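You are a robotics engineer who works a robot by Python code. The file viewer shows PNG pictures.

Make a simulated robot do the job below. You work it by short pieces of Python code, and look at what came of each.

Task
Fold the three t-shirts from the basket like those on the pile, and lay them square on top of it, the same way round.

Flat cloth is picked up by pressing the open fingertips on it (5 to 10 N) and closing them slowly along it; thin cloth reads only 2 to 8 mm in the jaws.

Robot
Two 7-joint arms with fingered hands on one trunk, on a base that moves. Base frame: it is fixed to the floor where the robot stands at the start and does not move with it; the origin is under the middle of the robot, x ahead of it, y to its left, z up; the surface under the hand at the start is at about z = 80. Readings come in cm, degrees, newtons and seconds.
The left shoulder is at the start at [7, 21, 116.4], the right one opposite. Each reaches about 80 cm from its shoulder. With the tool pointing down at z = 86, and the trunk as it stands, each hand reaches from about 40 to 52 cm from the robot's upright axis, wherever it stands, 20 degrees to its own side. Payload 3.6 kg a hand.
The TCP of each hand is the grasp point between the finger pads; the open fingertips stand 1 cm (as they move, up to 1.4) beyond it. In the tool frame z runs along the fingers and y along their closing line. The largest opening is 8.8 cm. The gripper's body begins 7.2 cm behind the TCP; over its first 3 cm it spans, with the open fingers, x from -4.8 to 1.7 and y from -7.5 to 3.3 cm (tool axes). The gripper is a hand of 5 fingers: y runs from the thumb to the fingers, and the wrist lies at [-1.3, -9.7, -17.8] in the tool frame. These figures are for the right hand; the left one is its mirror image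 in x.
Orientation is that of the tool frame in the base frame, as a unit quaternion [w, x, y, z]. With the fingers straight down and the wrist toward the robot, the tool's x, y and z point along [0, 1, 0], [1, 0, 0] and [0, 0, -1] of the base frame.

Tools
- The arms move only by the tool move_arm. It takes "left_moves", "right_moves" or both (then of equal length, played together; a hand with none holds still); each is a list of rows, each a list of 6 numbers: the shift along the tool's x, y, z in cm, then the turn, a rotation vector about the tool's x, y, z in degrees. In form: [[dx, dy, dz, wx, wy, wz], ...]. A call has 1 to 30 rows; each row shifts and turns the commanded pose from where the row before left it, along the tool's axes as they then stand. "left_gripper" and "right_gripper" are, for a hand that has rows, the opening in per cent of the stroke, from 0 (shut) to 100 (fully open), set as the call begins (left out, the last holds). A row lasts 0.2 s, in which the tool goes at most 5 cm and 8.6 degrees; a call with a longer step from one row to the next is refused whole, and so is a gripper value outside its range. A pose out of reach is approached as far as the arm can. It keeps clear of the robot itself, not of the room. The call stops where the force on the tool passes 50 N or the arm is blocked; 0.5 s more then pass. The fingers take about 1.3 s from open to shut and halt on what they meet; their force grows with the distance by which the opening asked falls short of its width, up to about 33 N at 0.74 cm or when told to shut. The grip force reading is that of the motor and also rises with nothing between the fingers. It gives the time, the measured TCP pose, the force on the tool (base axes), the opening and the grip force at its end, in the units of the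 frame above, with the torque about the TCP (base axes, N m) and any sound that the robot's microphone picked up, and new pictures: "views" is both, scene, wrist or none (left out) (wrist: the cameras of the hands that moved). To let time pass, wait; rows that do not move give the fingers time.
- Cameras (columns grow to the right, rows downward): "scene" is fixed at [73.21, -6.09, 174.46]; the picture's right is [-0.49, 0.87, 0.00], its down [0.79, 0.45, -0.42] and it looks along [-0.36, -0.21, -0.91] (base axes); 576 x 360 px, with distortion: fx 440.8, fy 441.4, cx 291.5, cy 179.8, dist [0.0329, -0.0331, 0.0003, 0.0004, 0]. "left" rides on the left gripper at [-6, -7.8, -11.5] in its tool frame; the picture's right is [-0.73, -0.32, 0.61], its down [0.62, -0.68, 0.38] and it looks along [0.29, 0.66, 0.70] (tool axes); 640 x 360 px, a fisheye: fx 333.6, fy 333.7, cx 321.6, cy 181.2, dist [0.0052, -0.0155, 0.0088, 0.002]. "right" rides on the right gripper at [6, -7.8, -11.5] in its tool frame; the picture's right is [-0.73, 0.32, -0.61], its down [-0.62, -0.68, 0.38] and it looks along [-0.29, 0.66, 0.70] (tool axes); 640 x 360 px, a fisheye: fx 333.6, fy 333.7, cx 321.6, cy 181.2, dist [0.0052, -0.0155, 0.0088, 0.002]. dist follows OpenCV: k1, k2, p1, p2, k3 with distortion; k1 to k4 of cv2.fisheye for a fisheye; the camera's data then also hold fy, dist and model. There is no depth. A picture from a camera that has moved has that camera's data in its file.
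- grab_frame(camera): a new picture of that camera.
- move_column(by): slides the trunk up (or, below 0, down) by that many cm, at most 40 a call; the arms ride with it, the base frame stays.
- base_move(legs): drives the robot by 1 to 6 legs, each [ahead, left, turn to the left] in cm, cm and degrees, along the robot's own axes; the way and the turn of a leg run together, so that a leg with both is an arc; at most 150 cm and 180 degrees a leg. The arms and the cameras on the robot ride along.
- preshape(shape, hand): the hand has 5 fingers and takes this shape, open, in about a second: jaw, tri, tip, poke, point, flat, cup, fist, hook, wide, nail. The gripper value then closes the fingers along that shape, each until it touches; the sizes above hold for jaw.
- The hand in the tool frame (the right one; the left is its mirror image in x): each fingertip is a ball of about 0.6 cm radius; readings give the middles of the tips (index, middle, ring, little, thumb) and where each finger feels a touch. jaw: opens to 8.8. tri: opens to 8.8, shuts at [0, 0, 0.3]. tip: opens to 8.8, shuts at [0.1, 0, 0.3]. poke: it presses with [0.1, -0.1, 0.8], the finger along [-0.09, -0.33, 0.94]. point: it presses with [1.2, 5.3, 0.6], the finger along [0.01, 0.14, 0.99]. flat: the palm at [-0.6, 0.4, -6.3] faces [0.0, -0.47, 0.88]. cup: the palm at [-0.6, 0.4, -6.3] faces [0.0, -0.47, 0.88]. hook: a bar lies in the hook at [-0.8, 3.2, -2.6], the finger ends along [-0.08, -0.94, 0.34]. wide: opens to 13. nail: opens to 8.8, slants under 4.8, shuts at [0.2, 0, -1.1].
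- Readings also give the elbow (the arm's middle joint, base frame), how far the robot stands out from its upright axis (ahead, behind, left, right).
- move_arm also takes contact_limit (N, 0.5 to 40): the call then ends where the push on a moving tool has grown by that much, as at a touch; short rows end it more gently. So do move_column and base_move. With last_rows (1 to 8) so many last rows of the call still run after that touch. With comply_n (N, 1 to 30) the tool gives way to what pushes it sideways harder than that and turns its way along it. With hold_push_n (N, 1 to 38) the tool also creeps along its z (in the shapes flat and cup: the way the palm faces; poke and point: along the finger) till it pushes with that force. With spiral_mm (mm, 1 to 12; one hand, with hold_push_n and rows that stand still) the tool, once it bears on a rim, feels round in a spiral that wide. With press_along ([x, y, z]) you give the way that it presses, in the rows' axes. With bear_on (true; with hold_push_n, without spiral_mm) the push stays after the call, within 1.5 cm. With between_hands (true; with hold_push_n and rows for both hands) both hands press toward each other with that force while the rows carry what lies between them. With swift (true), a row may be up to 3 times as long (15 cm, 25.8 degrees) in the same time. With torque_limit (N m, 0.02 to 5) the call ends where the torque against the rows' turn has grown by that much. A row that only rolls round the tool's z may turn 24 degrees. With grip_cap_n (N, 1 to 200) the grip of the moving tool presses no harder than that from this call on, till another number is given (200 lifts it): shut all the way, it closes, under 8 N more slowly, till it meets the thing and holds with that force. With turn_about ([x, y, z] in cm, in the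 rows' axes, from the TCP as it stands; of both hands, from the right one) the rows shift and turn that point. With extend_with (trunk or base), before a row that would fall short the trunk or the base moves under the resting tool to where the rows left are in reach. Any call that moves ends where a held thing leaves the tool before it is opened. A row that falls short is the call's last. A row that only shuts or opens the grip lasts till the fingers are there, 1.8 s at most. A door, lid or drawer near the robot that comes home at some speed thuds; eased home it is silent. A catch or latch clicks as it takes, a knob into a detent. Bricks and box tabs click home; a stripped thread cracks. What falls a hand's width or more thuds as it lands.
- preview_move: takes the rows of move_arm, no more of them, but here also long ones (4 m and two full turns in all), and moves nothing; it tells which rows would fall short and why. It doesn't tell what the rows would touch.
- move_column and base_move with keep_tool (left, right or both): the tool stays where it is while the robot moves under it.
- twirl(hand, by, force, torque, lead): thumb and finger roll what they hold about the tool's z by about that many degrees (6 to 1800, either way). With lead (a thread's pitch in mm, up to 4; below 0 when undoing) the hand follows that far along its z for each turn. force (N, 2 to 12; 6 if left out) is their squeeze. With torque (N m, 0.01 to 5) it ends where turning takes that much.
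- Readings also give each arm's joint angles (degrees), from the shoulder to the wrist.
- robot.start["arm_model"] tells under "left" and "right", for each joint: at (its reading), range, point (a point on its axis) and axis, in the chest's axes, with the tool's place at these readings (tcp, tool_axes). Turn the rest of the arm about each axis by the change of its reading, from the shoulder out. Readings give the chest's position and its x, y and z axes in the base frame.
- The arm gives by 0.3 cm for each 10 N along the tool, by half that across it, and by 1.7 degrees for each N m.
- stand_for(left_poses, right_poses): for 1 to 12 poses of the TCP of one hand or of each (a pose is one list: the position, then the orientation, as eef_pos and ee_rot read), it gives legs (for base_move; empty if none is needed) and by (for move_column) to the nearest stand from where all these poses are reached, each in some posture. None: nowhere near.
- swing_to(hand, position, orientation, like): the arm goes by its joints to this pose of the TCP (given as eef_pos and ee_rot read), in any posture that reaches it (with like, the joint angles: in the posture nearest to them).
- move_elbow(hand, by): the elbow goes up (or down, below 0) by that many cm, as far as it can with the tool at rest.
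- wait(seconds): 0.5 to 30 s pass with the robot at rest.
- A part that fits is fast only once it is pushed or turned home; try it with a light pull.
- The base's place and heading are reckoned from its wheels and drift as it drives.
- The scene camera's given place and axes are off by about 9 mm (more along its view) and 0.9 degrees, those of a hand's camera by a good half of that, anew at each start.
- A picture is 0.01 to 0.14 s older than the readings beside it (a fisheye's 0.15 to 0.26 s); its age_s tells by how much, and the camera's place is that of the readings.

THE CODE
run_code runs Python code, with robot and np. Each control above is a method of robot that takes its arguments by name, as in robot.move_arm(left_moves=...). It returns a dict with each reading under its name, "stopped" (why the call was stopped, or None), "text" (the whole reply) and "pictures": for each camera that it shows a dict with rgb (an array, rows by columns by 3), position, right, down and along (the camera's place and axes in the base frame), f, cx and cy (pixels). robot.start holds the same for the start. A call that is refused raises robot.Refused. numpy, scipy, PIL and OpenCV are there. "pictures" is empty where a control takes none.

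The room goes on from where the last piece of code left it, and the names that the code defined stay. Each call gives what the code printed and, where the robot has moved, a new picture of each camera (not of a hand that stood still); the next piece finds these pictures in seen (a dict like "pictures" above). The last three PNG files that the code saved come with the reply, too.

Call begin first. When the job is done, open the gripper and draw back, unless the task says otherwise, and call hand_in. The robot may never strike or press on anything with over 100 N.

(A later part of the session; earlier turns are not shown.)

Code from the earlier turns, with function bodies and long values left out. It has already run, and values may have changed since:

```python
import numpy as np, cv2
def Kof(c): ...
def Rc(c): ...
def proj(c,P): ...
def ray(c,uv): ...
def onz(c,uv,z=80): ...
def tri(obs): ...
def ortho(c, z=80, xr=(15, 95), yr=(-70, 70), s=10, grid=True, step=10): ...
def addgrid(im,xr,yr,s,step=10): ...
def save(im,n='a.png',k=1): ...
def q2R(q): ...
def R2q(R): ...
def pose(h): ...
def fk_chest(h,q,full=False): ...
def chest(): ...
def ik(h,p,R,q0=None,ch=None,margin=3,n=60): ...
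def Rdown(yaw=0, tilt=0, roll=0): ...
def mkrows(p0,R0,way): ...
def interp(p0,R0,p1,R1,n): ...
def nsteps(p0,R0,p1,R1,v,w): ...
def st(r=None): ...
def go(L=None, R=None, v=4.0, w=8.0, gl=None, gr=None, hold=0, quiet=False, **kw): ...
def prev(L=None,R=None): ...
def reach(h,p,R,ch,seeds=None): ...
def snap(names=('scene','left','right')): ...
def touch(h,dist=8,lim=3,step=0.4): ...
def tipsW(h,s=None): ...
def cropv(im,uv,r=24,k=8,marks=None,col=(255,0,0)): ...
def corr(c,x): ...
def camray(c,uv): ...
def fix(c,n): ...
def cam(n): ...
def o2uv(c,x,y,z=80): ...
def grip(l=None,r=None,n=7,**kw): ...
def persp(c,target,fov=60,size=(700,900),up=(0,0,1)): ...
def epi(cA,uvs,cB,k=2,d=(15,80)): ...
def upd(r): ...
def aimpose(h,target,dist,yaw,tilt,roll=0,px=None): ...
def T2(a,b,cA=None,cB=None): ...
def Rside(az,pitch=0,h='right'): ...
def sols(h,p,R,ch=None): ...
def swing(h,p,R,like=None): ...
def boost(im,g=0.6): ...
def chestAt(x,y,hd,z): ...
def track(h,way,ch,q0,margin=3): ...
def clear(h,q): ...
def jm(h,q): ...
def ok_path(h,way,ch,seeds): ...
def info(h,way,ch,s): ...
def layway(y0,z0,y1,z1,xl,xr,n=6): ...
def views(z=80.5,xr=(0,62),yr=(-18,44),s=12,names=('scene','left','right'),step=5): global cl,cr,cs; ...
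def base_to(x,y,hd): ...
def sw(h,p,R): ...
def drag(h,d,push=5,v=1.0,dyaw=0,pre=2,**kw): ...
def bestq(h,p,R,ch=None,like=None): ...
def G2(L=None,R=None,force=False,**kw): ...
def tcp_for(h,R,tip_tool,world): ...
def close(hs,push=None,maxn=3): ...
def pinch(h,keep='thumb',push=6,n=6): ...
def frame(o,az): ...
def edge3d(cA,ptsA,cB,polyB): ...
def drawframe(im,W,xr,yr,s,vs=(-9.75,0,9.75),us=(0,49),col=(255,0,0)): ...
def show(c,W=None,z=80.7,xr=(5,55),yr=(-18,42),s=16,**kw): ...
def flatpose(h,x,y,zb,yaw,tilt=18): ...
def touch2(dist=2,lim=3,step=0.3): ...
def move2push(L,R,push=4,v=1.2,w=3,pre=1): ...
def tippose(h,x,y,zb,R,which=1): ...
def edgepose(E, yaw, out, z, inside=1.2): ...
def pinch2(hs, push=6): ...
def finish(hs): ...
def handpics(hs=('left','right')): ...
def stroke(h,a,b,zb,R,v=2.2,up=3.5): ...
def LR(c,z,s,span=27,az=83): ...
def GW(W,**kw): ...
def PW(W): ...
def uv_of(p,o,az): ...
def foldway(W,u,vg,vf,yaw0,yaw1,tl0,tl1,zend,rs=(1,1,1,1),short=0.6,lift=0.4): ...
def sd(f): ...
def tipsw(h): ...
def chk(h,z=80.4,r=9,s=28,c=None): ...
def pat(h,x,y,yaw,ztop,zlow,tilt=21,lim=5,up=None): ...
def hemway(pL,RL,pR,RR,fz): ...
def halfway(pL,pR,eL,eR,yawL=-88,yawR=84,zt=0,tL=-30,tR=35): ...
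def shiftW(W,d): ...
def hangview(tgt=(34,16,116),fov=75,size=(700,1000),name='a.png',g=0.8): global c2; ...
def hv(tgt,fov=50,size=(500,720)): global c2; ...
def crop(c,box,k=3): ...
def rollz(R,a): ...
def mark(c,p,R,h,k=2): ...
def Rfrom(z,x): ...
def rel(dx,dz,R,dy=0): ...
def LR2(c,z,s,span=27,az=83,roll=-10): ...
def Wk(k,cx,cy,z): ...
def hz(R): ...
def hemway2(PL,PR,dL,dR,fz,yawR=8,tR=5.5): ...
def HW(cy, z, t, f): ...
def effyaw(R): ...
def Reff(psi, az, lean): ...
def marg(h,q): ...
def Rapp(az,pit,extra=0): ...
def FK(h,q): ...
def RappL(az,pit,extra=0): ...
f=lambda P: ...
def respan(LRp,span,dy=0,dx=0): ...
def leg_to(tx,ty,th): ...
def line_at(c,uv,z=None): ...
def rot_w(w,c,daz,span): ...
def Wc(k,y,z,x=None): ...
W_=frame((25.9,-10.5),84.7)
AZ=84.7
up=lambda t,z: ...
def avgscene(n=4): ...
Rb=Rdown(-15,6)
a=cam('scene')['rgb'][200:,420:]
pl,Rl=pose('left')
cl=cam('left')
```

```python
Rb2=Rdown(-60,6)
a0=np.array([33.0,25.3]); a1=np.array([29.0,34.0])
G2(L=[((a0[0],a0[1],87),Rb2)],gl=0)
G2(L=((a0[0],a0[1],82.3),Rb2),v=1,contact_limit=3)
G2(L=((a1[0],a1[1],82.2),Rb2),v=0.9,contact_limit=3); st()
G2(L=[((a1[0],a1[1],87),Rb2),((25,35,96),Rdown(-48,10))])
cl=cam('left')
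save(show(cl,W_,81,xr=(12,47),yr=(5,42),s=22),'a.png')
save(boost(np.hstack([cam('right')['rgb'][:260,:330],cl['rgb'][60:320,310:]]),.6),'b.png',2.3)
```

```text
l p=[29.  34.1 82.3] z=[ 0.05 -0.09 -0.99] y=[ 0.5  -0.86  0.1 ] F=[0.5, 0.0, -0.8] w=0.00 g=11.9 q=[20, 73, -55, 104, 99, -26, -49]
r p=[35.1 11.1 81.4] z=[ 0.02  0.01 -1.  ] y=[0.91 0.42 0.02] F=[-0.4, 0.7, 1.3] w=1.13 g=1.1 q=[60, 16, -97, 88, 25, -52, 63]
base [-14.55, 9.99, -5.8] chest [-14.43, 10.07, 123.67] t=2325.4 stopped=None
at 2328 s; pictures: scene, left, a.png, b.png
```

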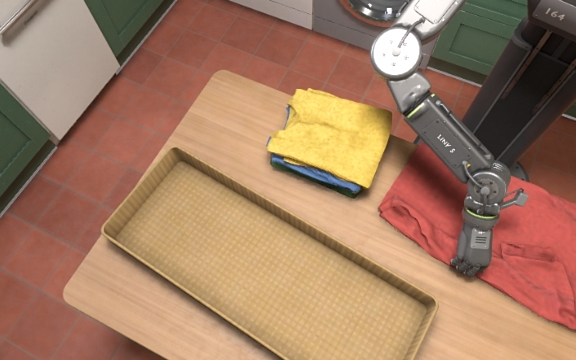

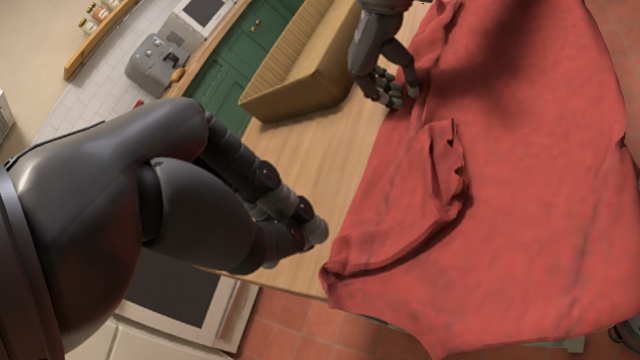

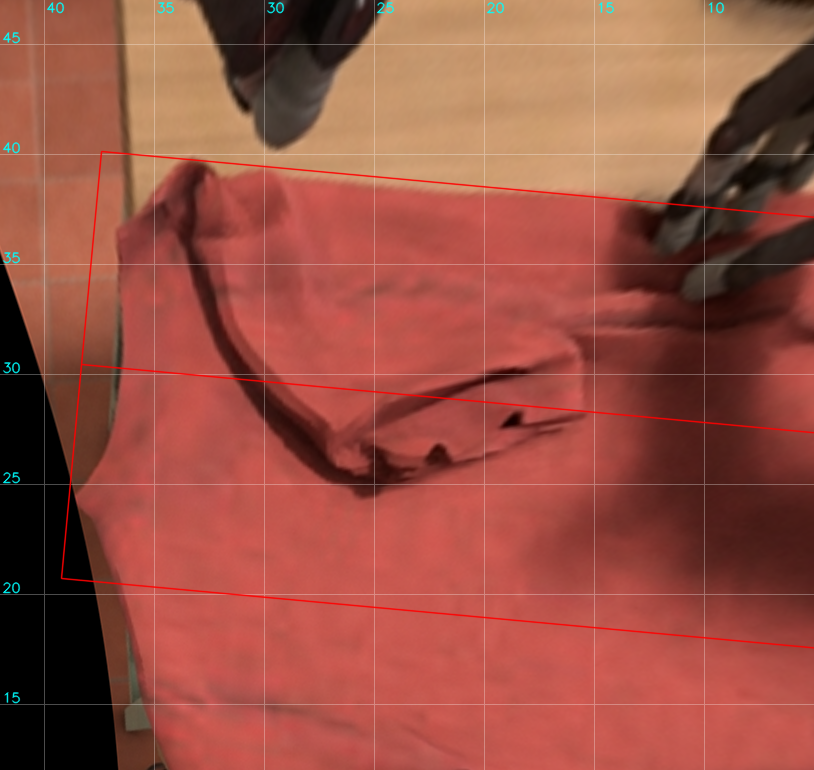

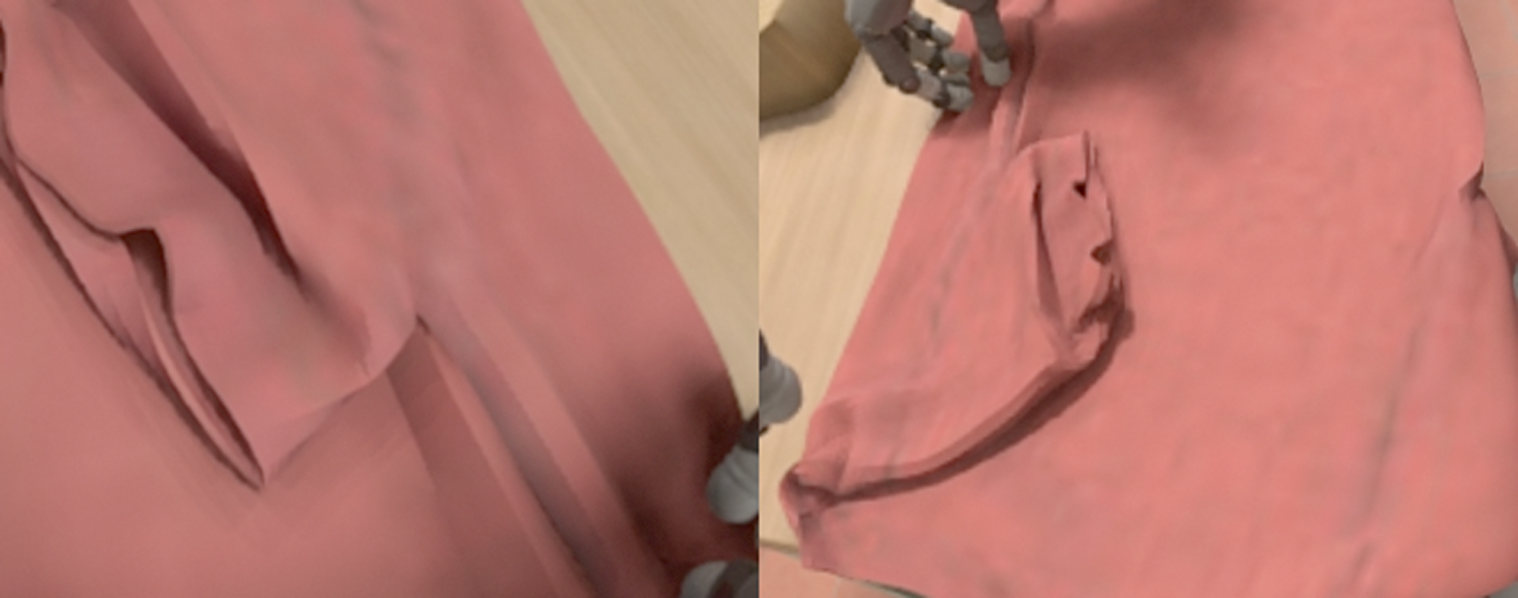

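```python
pr,Rr=pose('right')
G2(R=[(pr+[0,0,2.0],Rr)],gr=25,v=0.8)
G2(R=[(pr+[0,0,6.0],Rr)],v=2)
G2(L=[((35.8,29,87),Rdown(-60,1.2)),((35.8,29,84),Rdown(-60,1.2))],R=[((33.3,-1.0,87),Rdown(55,1.2)),((33.3,-1.0,84),Rdown(55,1.2))],gl=35,gr=35)
touch2(dist=3.3,lim=4); st()
pl,Rl=pose('left'); pr,Rr=pose('right')
move2push((pl+[6.8,-0.3,0],Rl),(pr+[6.6,-0.3,0],Rr),push=4.5,v=0.7); st()
pl,Rl=pose('left'); pr,Rr=pose('right')
G2(L=(pl+[0,0,3],Rl),R=(pr+[0,0,3],Rr),v=1)
G2(L=[(pl+[0,0,8],Rl),((27,37,100),Rdown(-48,10))],R=[(pr+[0,0,8],Rr),((27,-8,100),Rdown(38,10))])
cl=cam('left'); cr=cam('right')
W_=frame((32.5,-10.8),84.7); O_=(32.5,-10.8)
save(np.hstack([show(cl,W_,81,xr=(5,50),yr=(-15,42),s=14),show(cr,W_,81,xr=(5,50),yr=(-15,42),s=14)]),'a.png')
save(show(avgscene(),None,81.2,xr=(5,50),yr=(-15,38),s=22),'b.png')
```

```text
l p=[35.7 28.9 81.4] z=[ 0.01 -0.01 -1.  ] y=[ 0.5  -0.86  0.01] F=[-1.5, 0.1, 1.8] w=3.22 g=0.0 q=[32, 56, -56, 93, 80, -41, -34]
r p=[33.4 -0.9 81.5] z=[ 0.01  0.01 -1.  ] y=[0.57 0.82 0.01] F=[-0.4, -0.1, 3.1] w=3.05 g=0.1 q=[71, 35, -110, 92, 64, -24, 9]
base [-14.55, 9.99, -5.7] chest [-14.51, 9.9, 123.67] t=2340.2 stopped=stopped in row 11 (right hand): the force on the tool changed by as much as was asked; the commanded pose now lies on the row's line, as far along as the tool got
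l p=[42.4 28.7 81.3] z=[ 0.01 -0.01 -1.  ] y=[ 0.5  -0.86  0.01] F=[-1.0, 0.1, 5.4] w=2.68 g=0.0 q=[39, 46, -55, 75, 86, -47, -45]
r p=[39.8 -1.1 81.5] z=[ 0.01  0.01 -1.  ] y=[0.57 0.82 0.01] F=[-1.7, -0.3, 3.7] w=3.13 g=0.0 q=[71, 28, -106, 74, 92, -24, -19]
base [-14.55, 9.99, -5.8] chest [-14.61, 9.94, 123.72] t=2343.1 stopped=None
at 2347 s; pictures: scene, right, left, a.png, b.png
```

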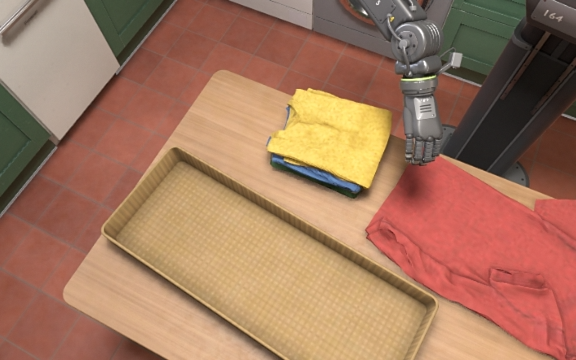

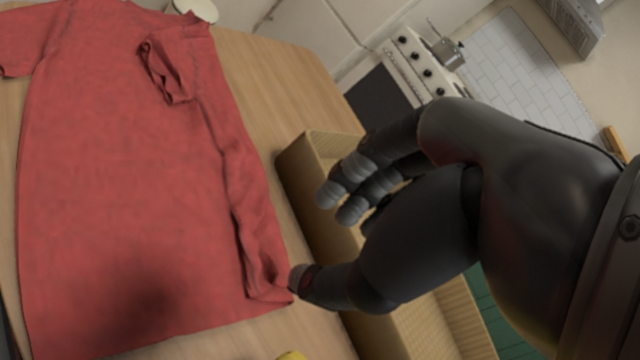

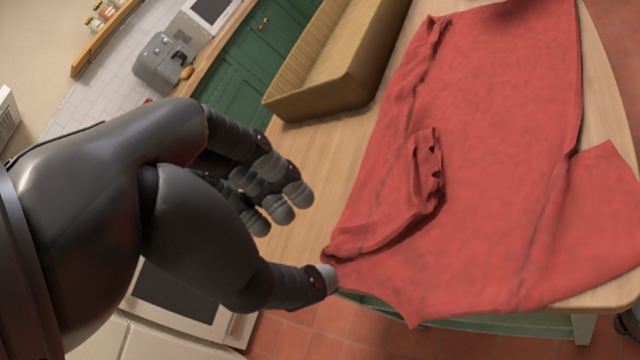

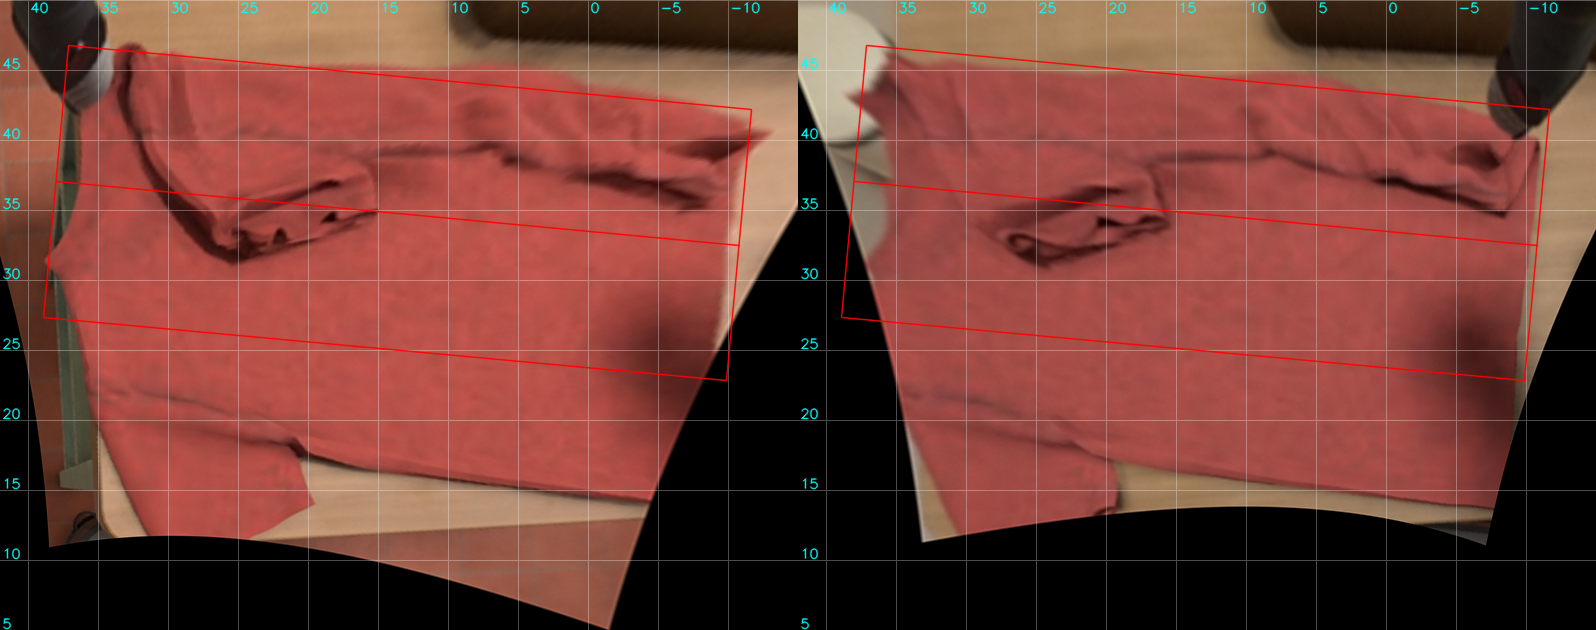

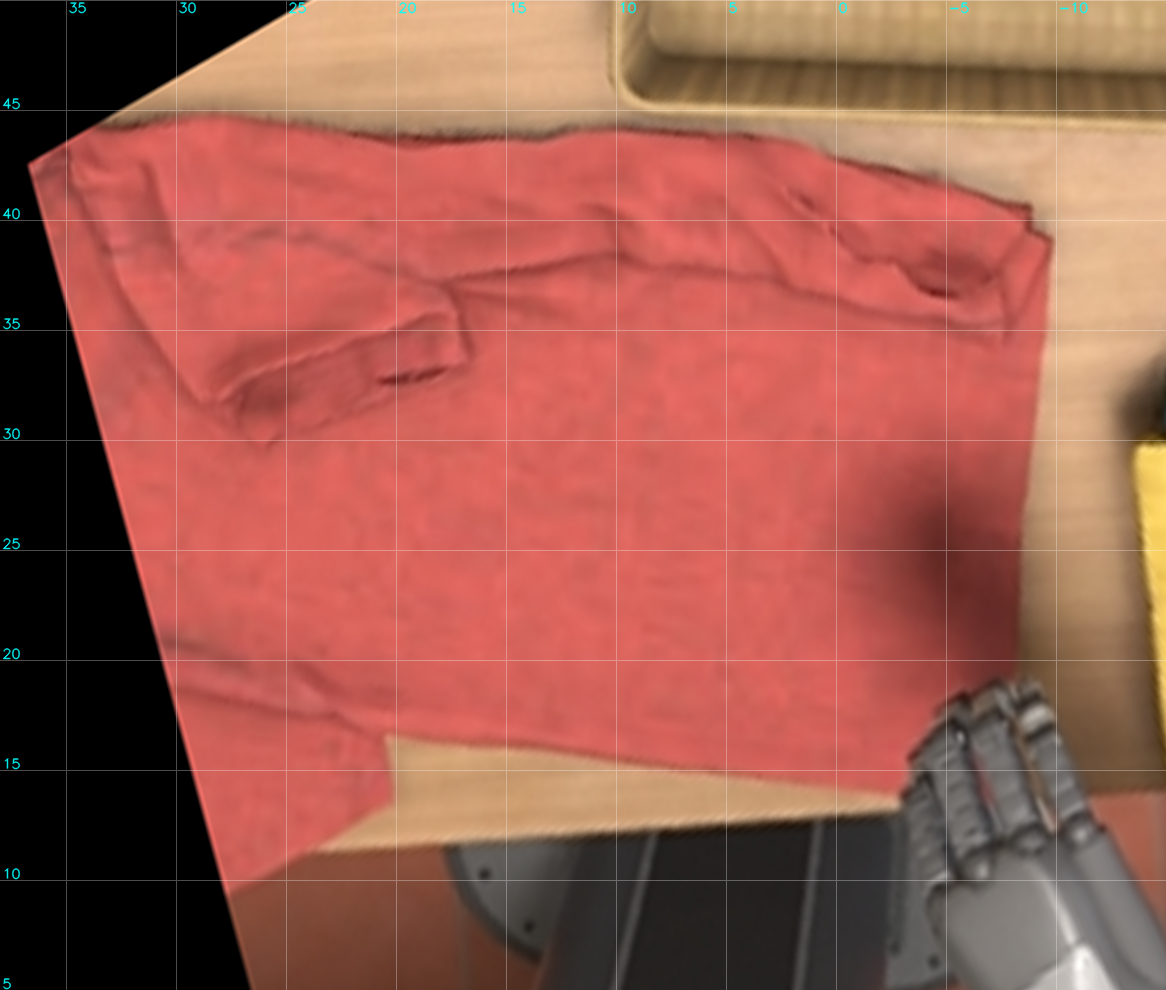

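```python
G2(R=[((35,-11,92),Rdown(30,8))],gr=0); st()
cr=cam('right'); a=persp(cr,(39,-6,81.5),fov=45,size=(750,750))
G2(L=[((36,12,93),Rdown(-65,10))],gl=20)
cl=cam('left'); b=persp(cl,(39,-6,81.5),fov=30,size=(750,750))
save(boost(np.hstack([a['rgb'],b['rgb']]),.6),'a.png')
save(boost(avgscene()['rgb'][195:285,355:445],.6),'s.png',9)
```

```text
l p=[ 26.6  37.2 100. ] z=[ 0.12 -0.13 -0.99] y=[ 0.66 -0.73  0.17] F=[-0.3, -0.1, -0.9] w=3.20 g=0.0 q=[30, 105, -54, 129, 111, -19, -32]
r p=[ 34.8 -11.   92. ] z=[ 0.12  0.07 -0.99] y=[0.86 0.49 0.14] F=[-0.1, 0.3, -1.1] w=0.29 g=0.0 q=[79, 58, -104, 112, 45, -32, 42]
base [-14.55, 9.99, -5.8] chest [-14.49, 9.84, 123.22] t=2348.5 stopped=None
at 2352 s; pictures: scene, right, left, a.png, s.png
```

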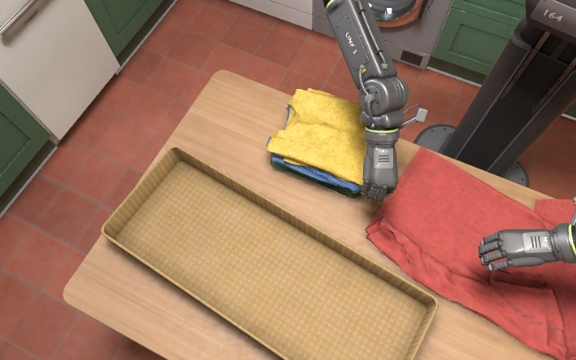

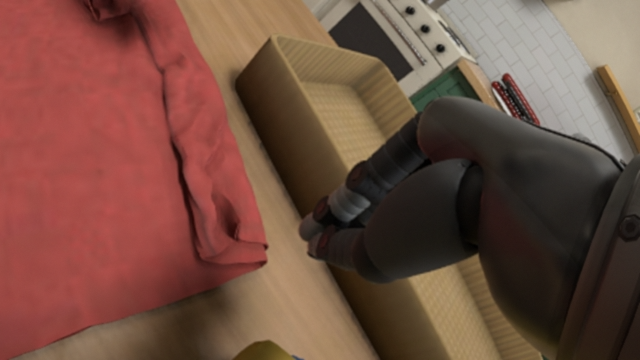

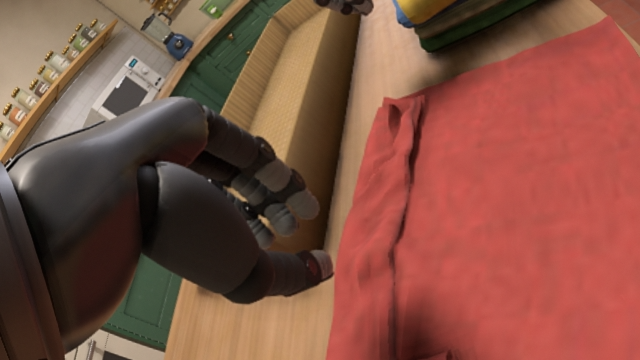

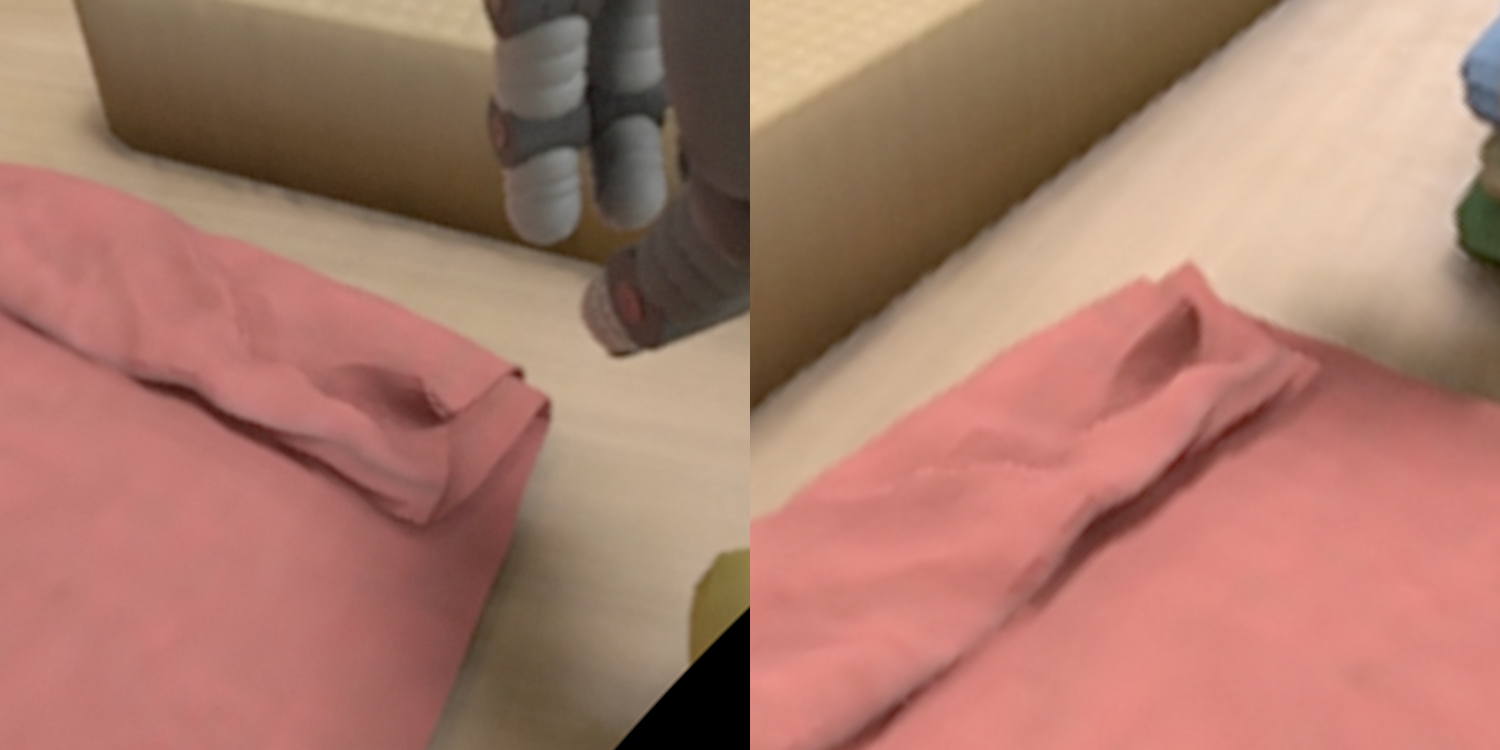

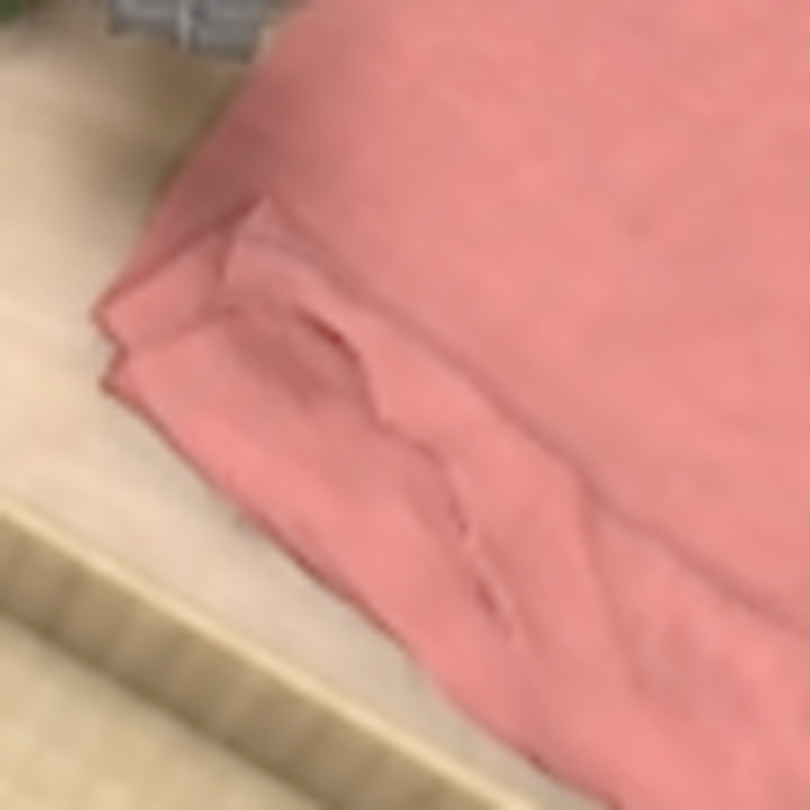

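```python
G2(L=((30,30,100),Rdown(-60,10)),R=((32,-6,100),Rdown(10,8)))
r=upd(robot.move_column(by=5))
base_to(-21,13,-5); st()
L=edgepose((14.5,32.6),-66,'thumb',84.5); R=edgepose((14.0,-3.8),-5,'thumb',84.5)
print(prev(L=[up(L,92),L],R=[up(R,95),R]).split('\n')[0:2])
```

```text
l p=[ 23.3  33.3 104.4] z=[ 0.09 -0.15 -0.98] y=[ 0.51 -0.84  0.18] F=[0.8, -0.2, -0.2] w=1.87 g=0.0 q=[31, 84, -43, 125, 97, -38, -25]
r p=[ 25.9  -2.3 105. ] z=[ 0.14  0.03 -0.99] y=[0.97 0.18 0.14] F=[0.6, -0.6, -0.7] w=0.01 g=12.3 q=[82, 52, -95, 129, 36, -67, 74]
base [-21.27, 12.95, -4.9] chest [-20.83, 12.82, 127.76] t=2357.5 stopped=None
['every row is in reach', 'left fingertips at the last pose, as now bent (base frame): [[15.0, 30.0, 84.3], [16.2, 30.6, 84.4], [17.5, 31.2, 84.7], [18.6, 31.6, 85.8], [14.2, 33.0, 84.2]]']
at 2358 s; pictures: scene, right, left
```

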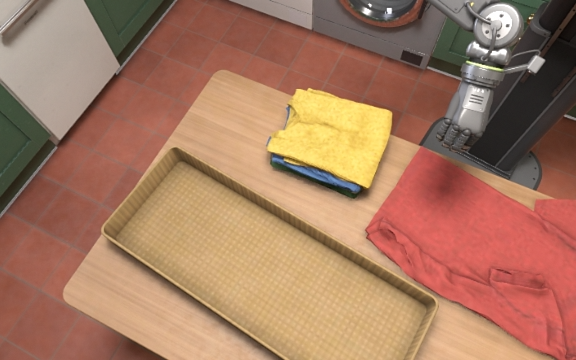

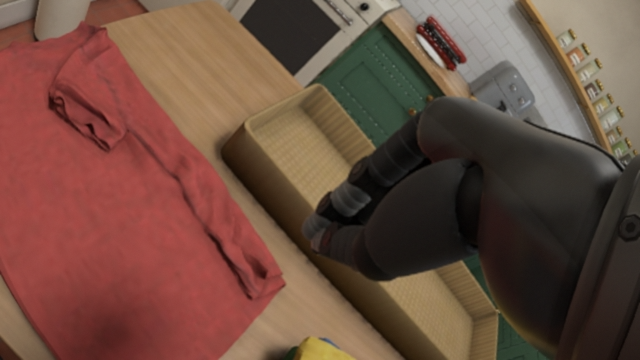

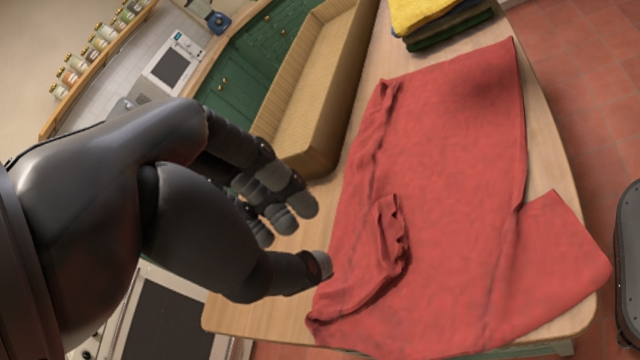

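```python
L=edgepose((14.8,32.7),-66,'thumb',83.3,inside=1.6); R=edgepose((14.3,-2.3),-5,'thumb',83.3,inside=1.6)
G2(L=[up(L,92),L],R=[up(R,95),R],gl=45,gr=45,v=3.5); st()
save(np.hstack([chk('left',80.4),chk('right',80.4)]),'a.png',1.4)
save(handpics(),'b.png',2.5)
```

```text
l p=[15.2 31.2 83.4] z=[ 0.03 -0.07 -1.  ] y=[ 0.41 -0.91  0.08] F=[0.1, -0.1, 0.1] w=3.86 g=0.2 q=[14, 69, -59, 114, 71, -24, -30]
r p=[15.9 -2.5 83.2] z=[ 0.08 -0.   -1.  ] y=[ 0.99 -0.09  0.08] F=[0.0, 0.7, -0.1] w=3.78 g=0.1 q=[68, 37, -127, 120, 1, -76, 118]
base [-21.27, 12.95, -4.9] chest [-20.88, 12.85, 127.85] t=2359.9 stopped=None
at 2360 s; pictures: scene, right, left, a.png, b.png
```

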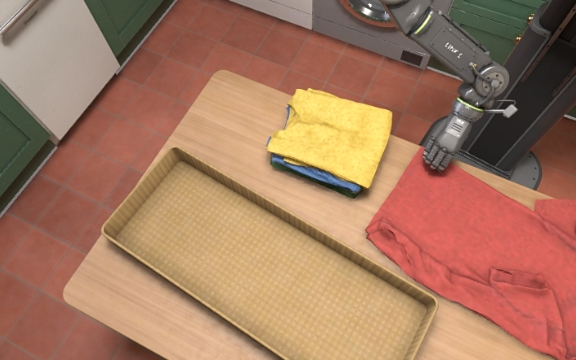

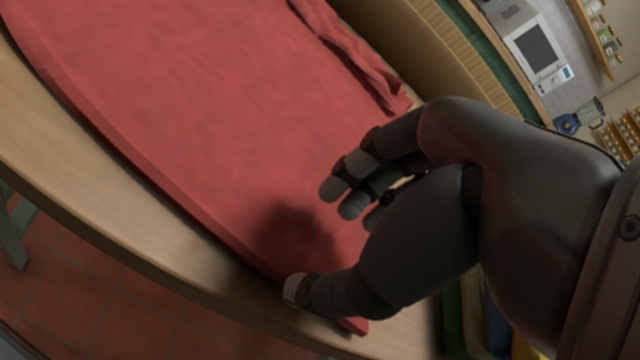

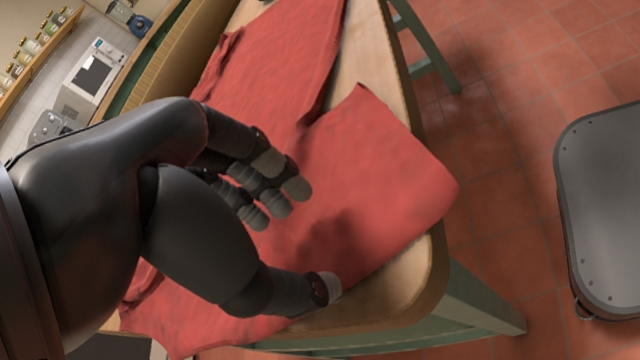

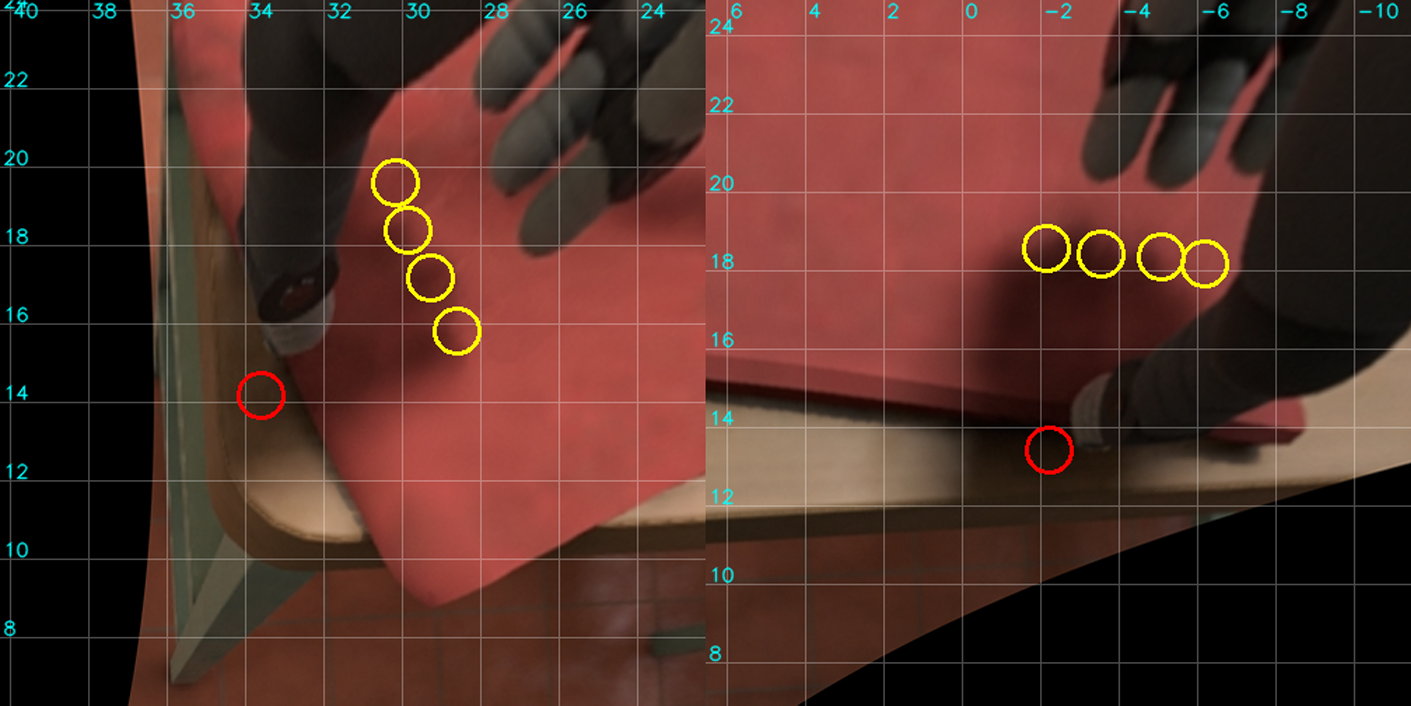

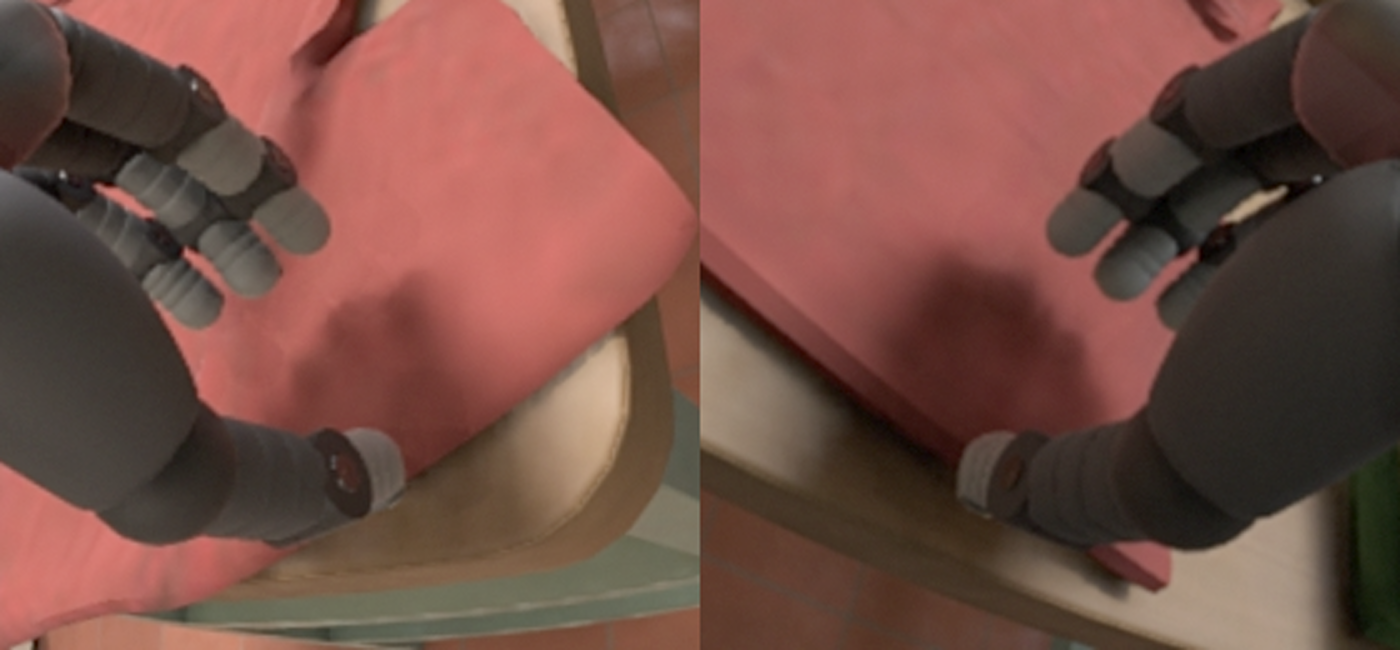

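```python
pl,Rl=pose('left'); pr,Rr=pose('right')
G2(L=(pl+[0,0.05,-1.0],Rl),R=(pr+[-0.35,0.1,-0.8],Rr),v=1)
touch2(dist=2.4); st()
pinch2({'left':'fingers','right':'fingers'}); finish(['left','right']); st()
pl,Rl=pose('left'); pr,Rr=pose('right')
print(uv_of(pl,O_,AZ),uv_of(pr,O_,AZ))
G2(L=(pl+[0.3,0,1.8],Rl),R=(pr+[0.3,0,1.8],Rr),v=0.8)
save(handpics(),'b.png',2.5)
```

```text
l p=[15.3 31.4 81.1] z=[ 0.04 -0.07 -1.  ] y=[ 0.41 -0.91  0.08] F=[0.5, 0.4, -0.3] w=4.02 g=0.0 q=[14, 66, -60, 110, 73, -22, -35]
r p=[15.6 -2.4 81.1] z=[ 0.08 -0.   -1.  ] y=[ 0.99 -0.09  0.08] F=[1.2, -0.5, 1.2] w=3.95 g=0.0 q=[61, 38, -123, 116, -2, -74, 116]
base [-21.27, 12.95, -4.9] chest [-20.89, 12.85, 127.9] t=2364.3 stopped=stopped in row 6 (right hand): the force on the tool changed by as much as was asked; the commanded pose now lies on the row's line, as far along as the tool got
l p=[15.8 30.4 80.9] z=[ 0.04 -0.07 -1.  ] y=[ 0.41 -0.91  0.08] F=[0.4, -0.1, 2.0] w=0.63 g=12.0 q=[15, 64, -60, 109, 71, -24, -32]
r p=[16.6 -2.5 81.1] z=[ 0.08 -0.   -1.  ] y=[ 0.99 -0.09  0.08] F=[0.4, 0.7, 1.0] w=0.20 g=12.3 q=[62, 38, -122, 115, -1, -73, 115]
base [-21.27, 12.95, -4.9] chest [-21.16, 12.79, 127.9] t=2367.1 stopped=None
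(np.float64(39.463201672632444), np.float64(-20.412508756768236)) (np.float64(6.836575348333549), np.float64(-16.592436153457335))
at 2369 s; pictures: scene, right, left, b.png
```

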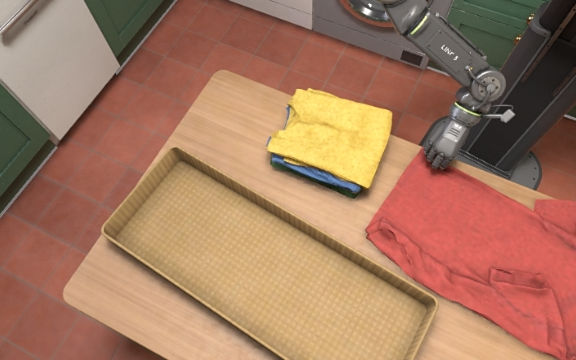

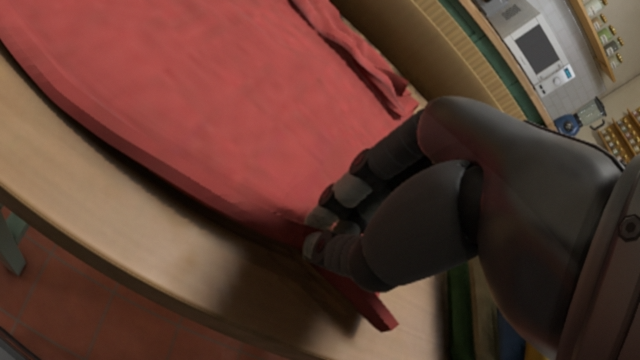

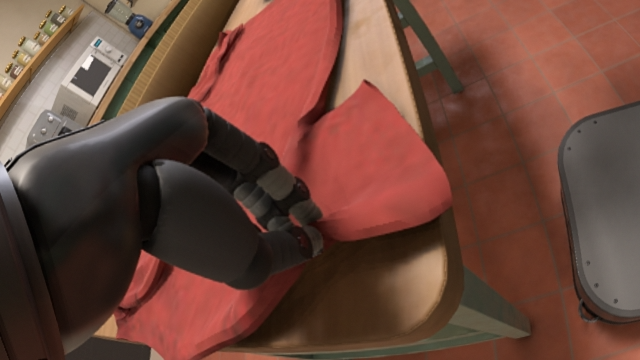

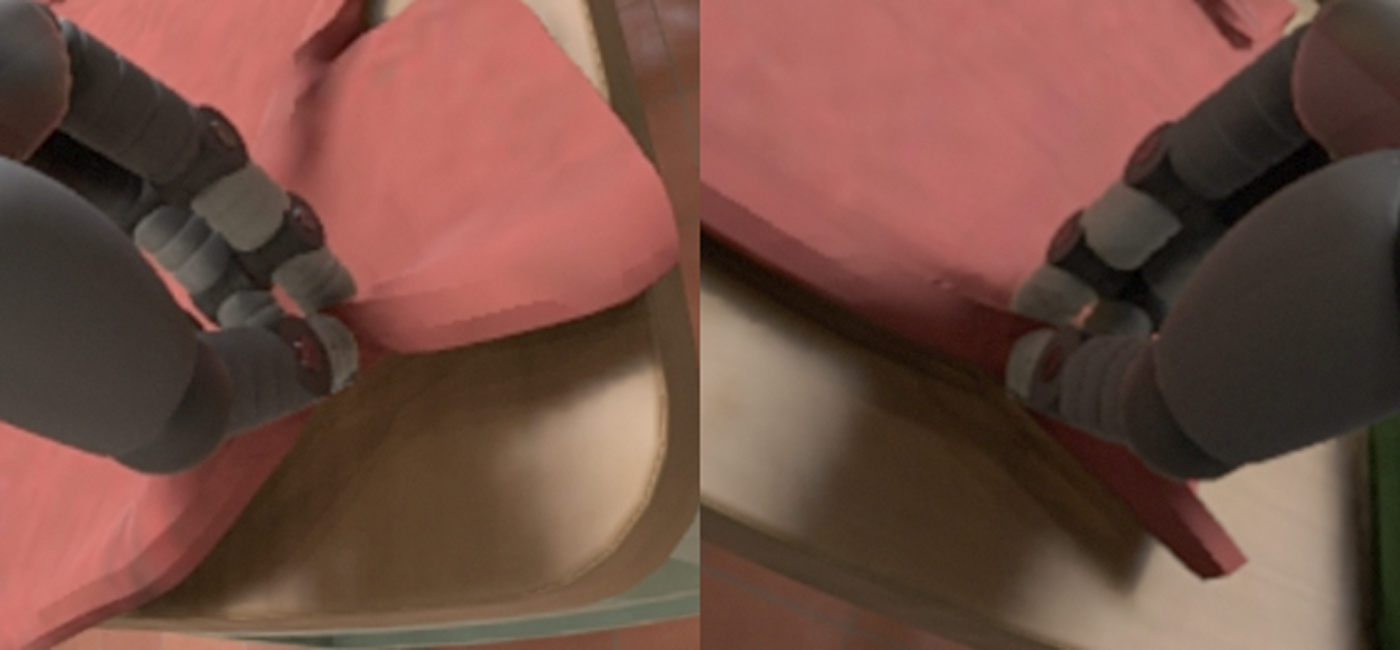

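```python
FL=foldway(W_,40.0,-21.6,-10.2,-66,42,2,-25,84.0); FR=foldway(W_,6.8,-18.0,-9.8,-5,-5,2,-40,82.6)
for a,b in zip(FL,FR): print(a[0].round(1),b[0].round(1))
print(prev(L=FL,R=FR).split('\n')[0])
G2(L=FL[:2],R=FR[:2],v=1.5,w=5); a=cam('scene')['rgb'][110:,340:]
G2(L=FL[2:],R=FR[2:],v=1.5,w=5); st()
save(np.hstack([a,cam('scene')['rgb'][110:,340:]]),'s.png',3.2)
save(np.hstack([show(cam('left'),W_,80.8,xr=(10,50),yr=(-15,42),s=14),show(cam('right'),W_,80.8,xr=(10,50),yr=(-15,42),s=14)]),'a.png')
```

```text
[18.1 30.7 88.7] [17.7 -2.6 86.4]
[26.  30.  91.9] [23.4 -3.1 88.7]
[33.1 29.3 89.3] [28.3 -3.6 86.9]
[36.1 29.  85.1] [30.5 -3.8 83.9]
[36.8 29.  84. ] [30.9 -3.8 82.6]
every row is in reach
l p=[36.9 29.1 84. ] z=[-0.32 -0.28 -0.91] y=[ 0.67  0.61 -0.42] F=[0.6, -0.2, -0.5] w=0.59 g=12.4 q=[58, 32, -80, 67, 55, -72, 87]
r p=[31.2 -3.8 82.8] z=[-0.64  0.06 -0.77] y=[ 0.77 -0.07 -0.64] F=[-0.6, -0.5, 0.4] w=0.20 g=12.1 q=[70, 16, -107, 50, 91, -63, 36]
base [-21.28, 12.95, -4.9] chest [-20.87, 12.87, 127.99] t=2375.8 stopped=None
at 2376 s; pictures: scene, right, left, s.png, a.png
```

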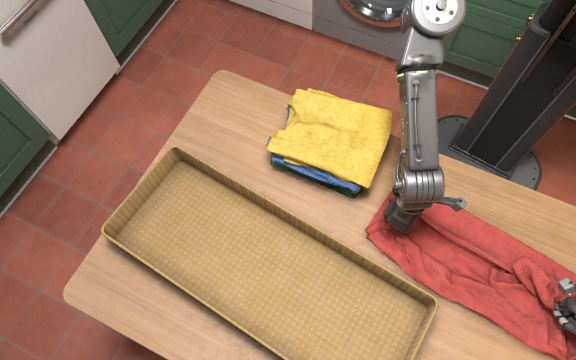

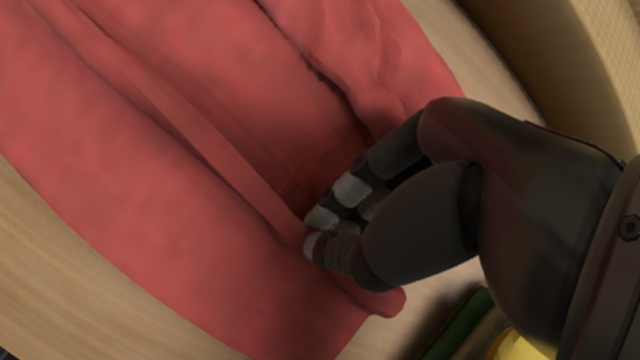

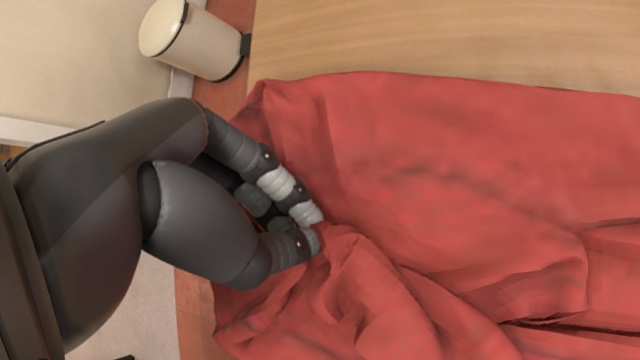

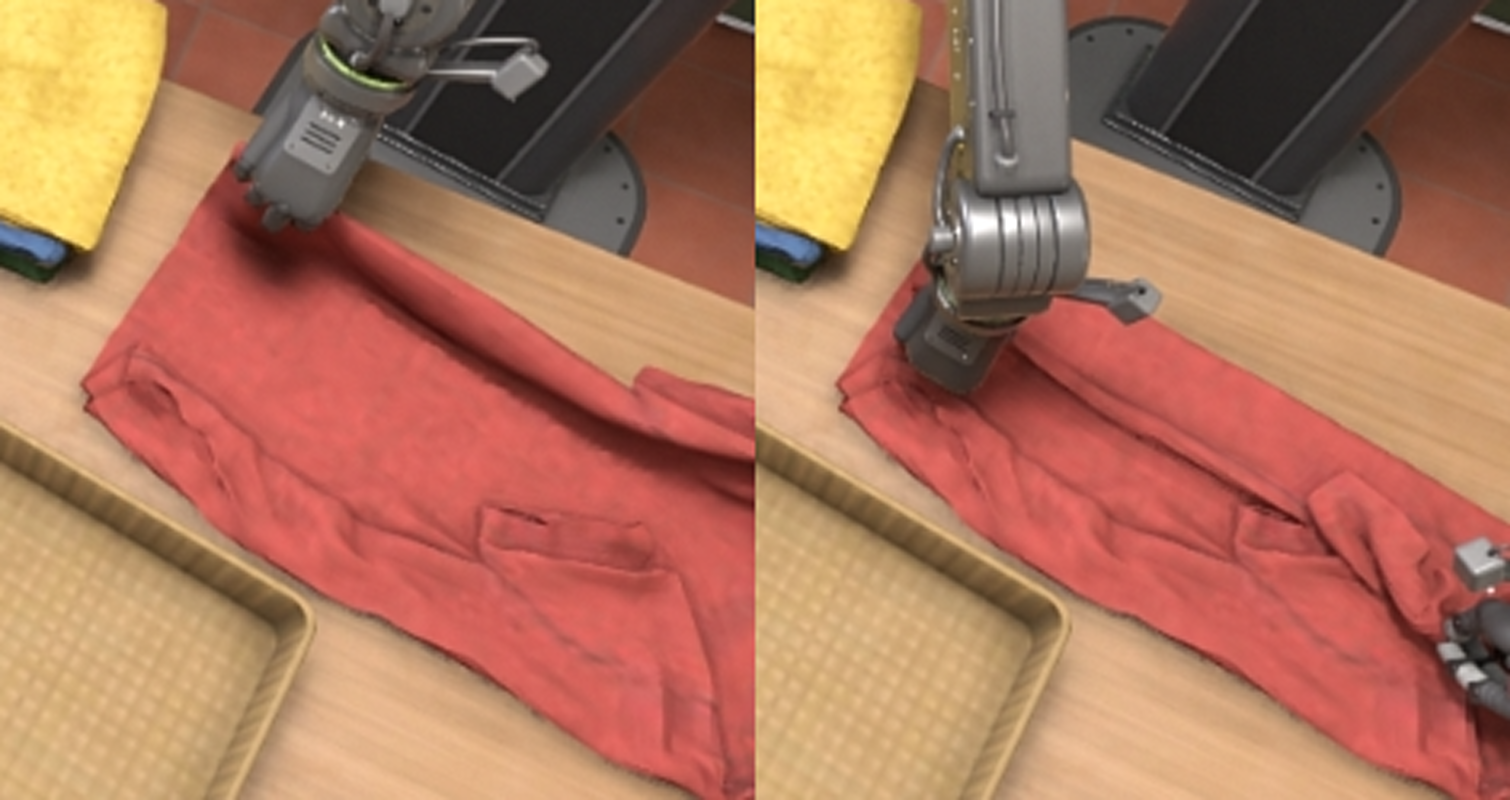

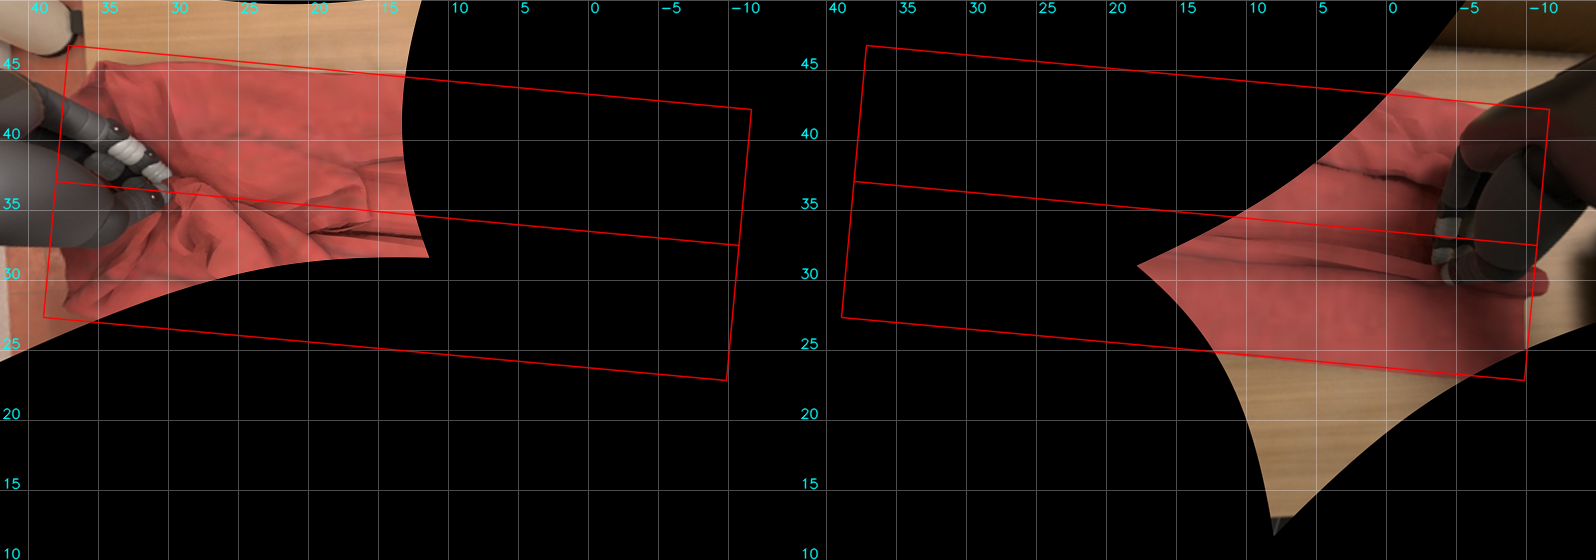

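```python
pl,Rl=pose('left'); pr,Rr=pose('right')
G2(L=(pl+[0.8,-0.1,-0.3],Rl),R=(pr+[1.0,-0.1,-0.1],Rr),v=0.5)
Wsc=frame((32.5-1.1,-10.8+1.3),84.7)
save(show(avgscene(),Wsc,81.2,xr=(15,50),yr=(-15,38),s=24),'b.png')
save(np.hstack([show(cam('left'),W_,80.8,xr=(18,50),yr=(10,42),s=22),show(cam('right'),W_,80.8,xr=(18,50),yr=(-14,18),s=22)]),'a.png')
```

```text
at 2378 s; pictures: scene, right, left, b.png, a.png
```

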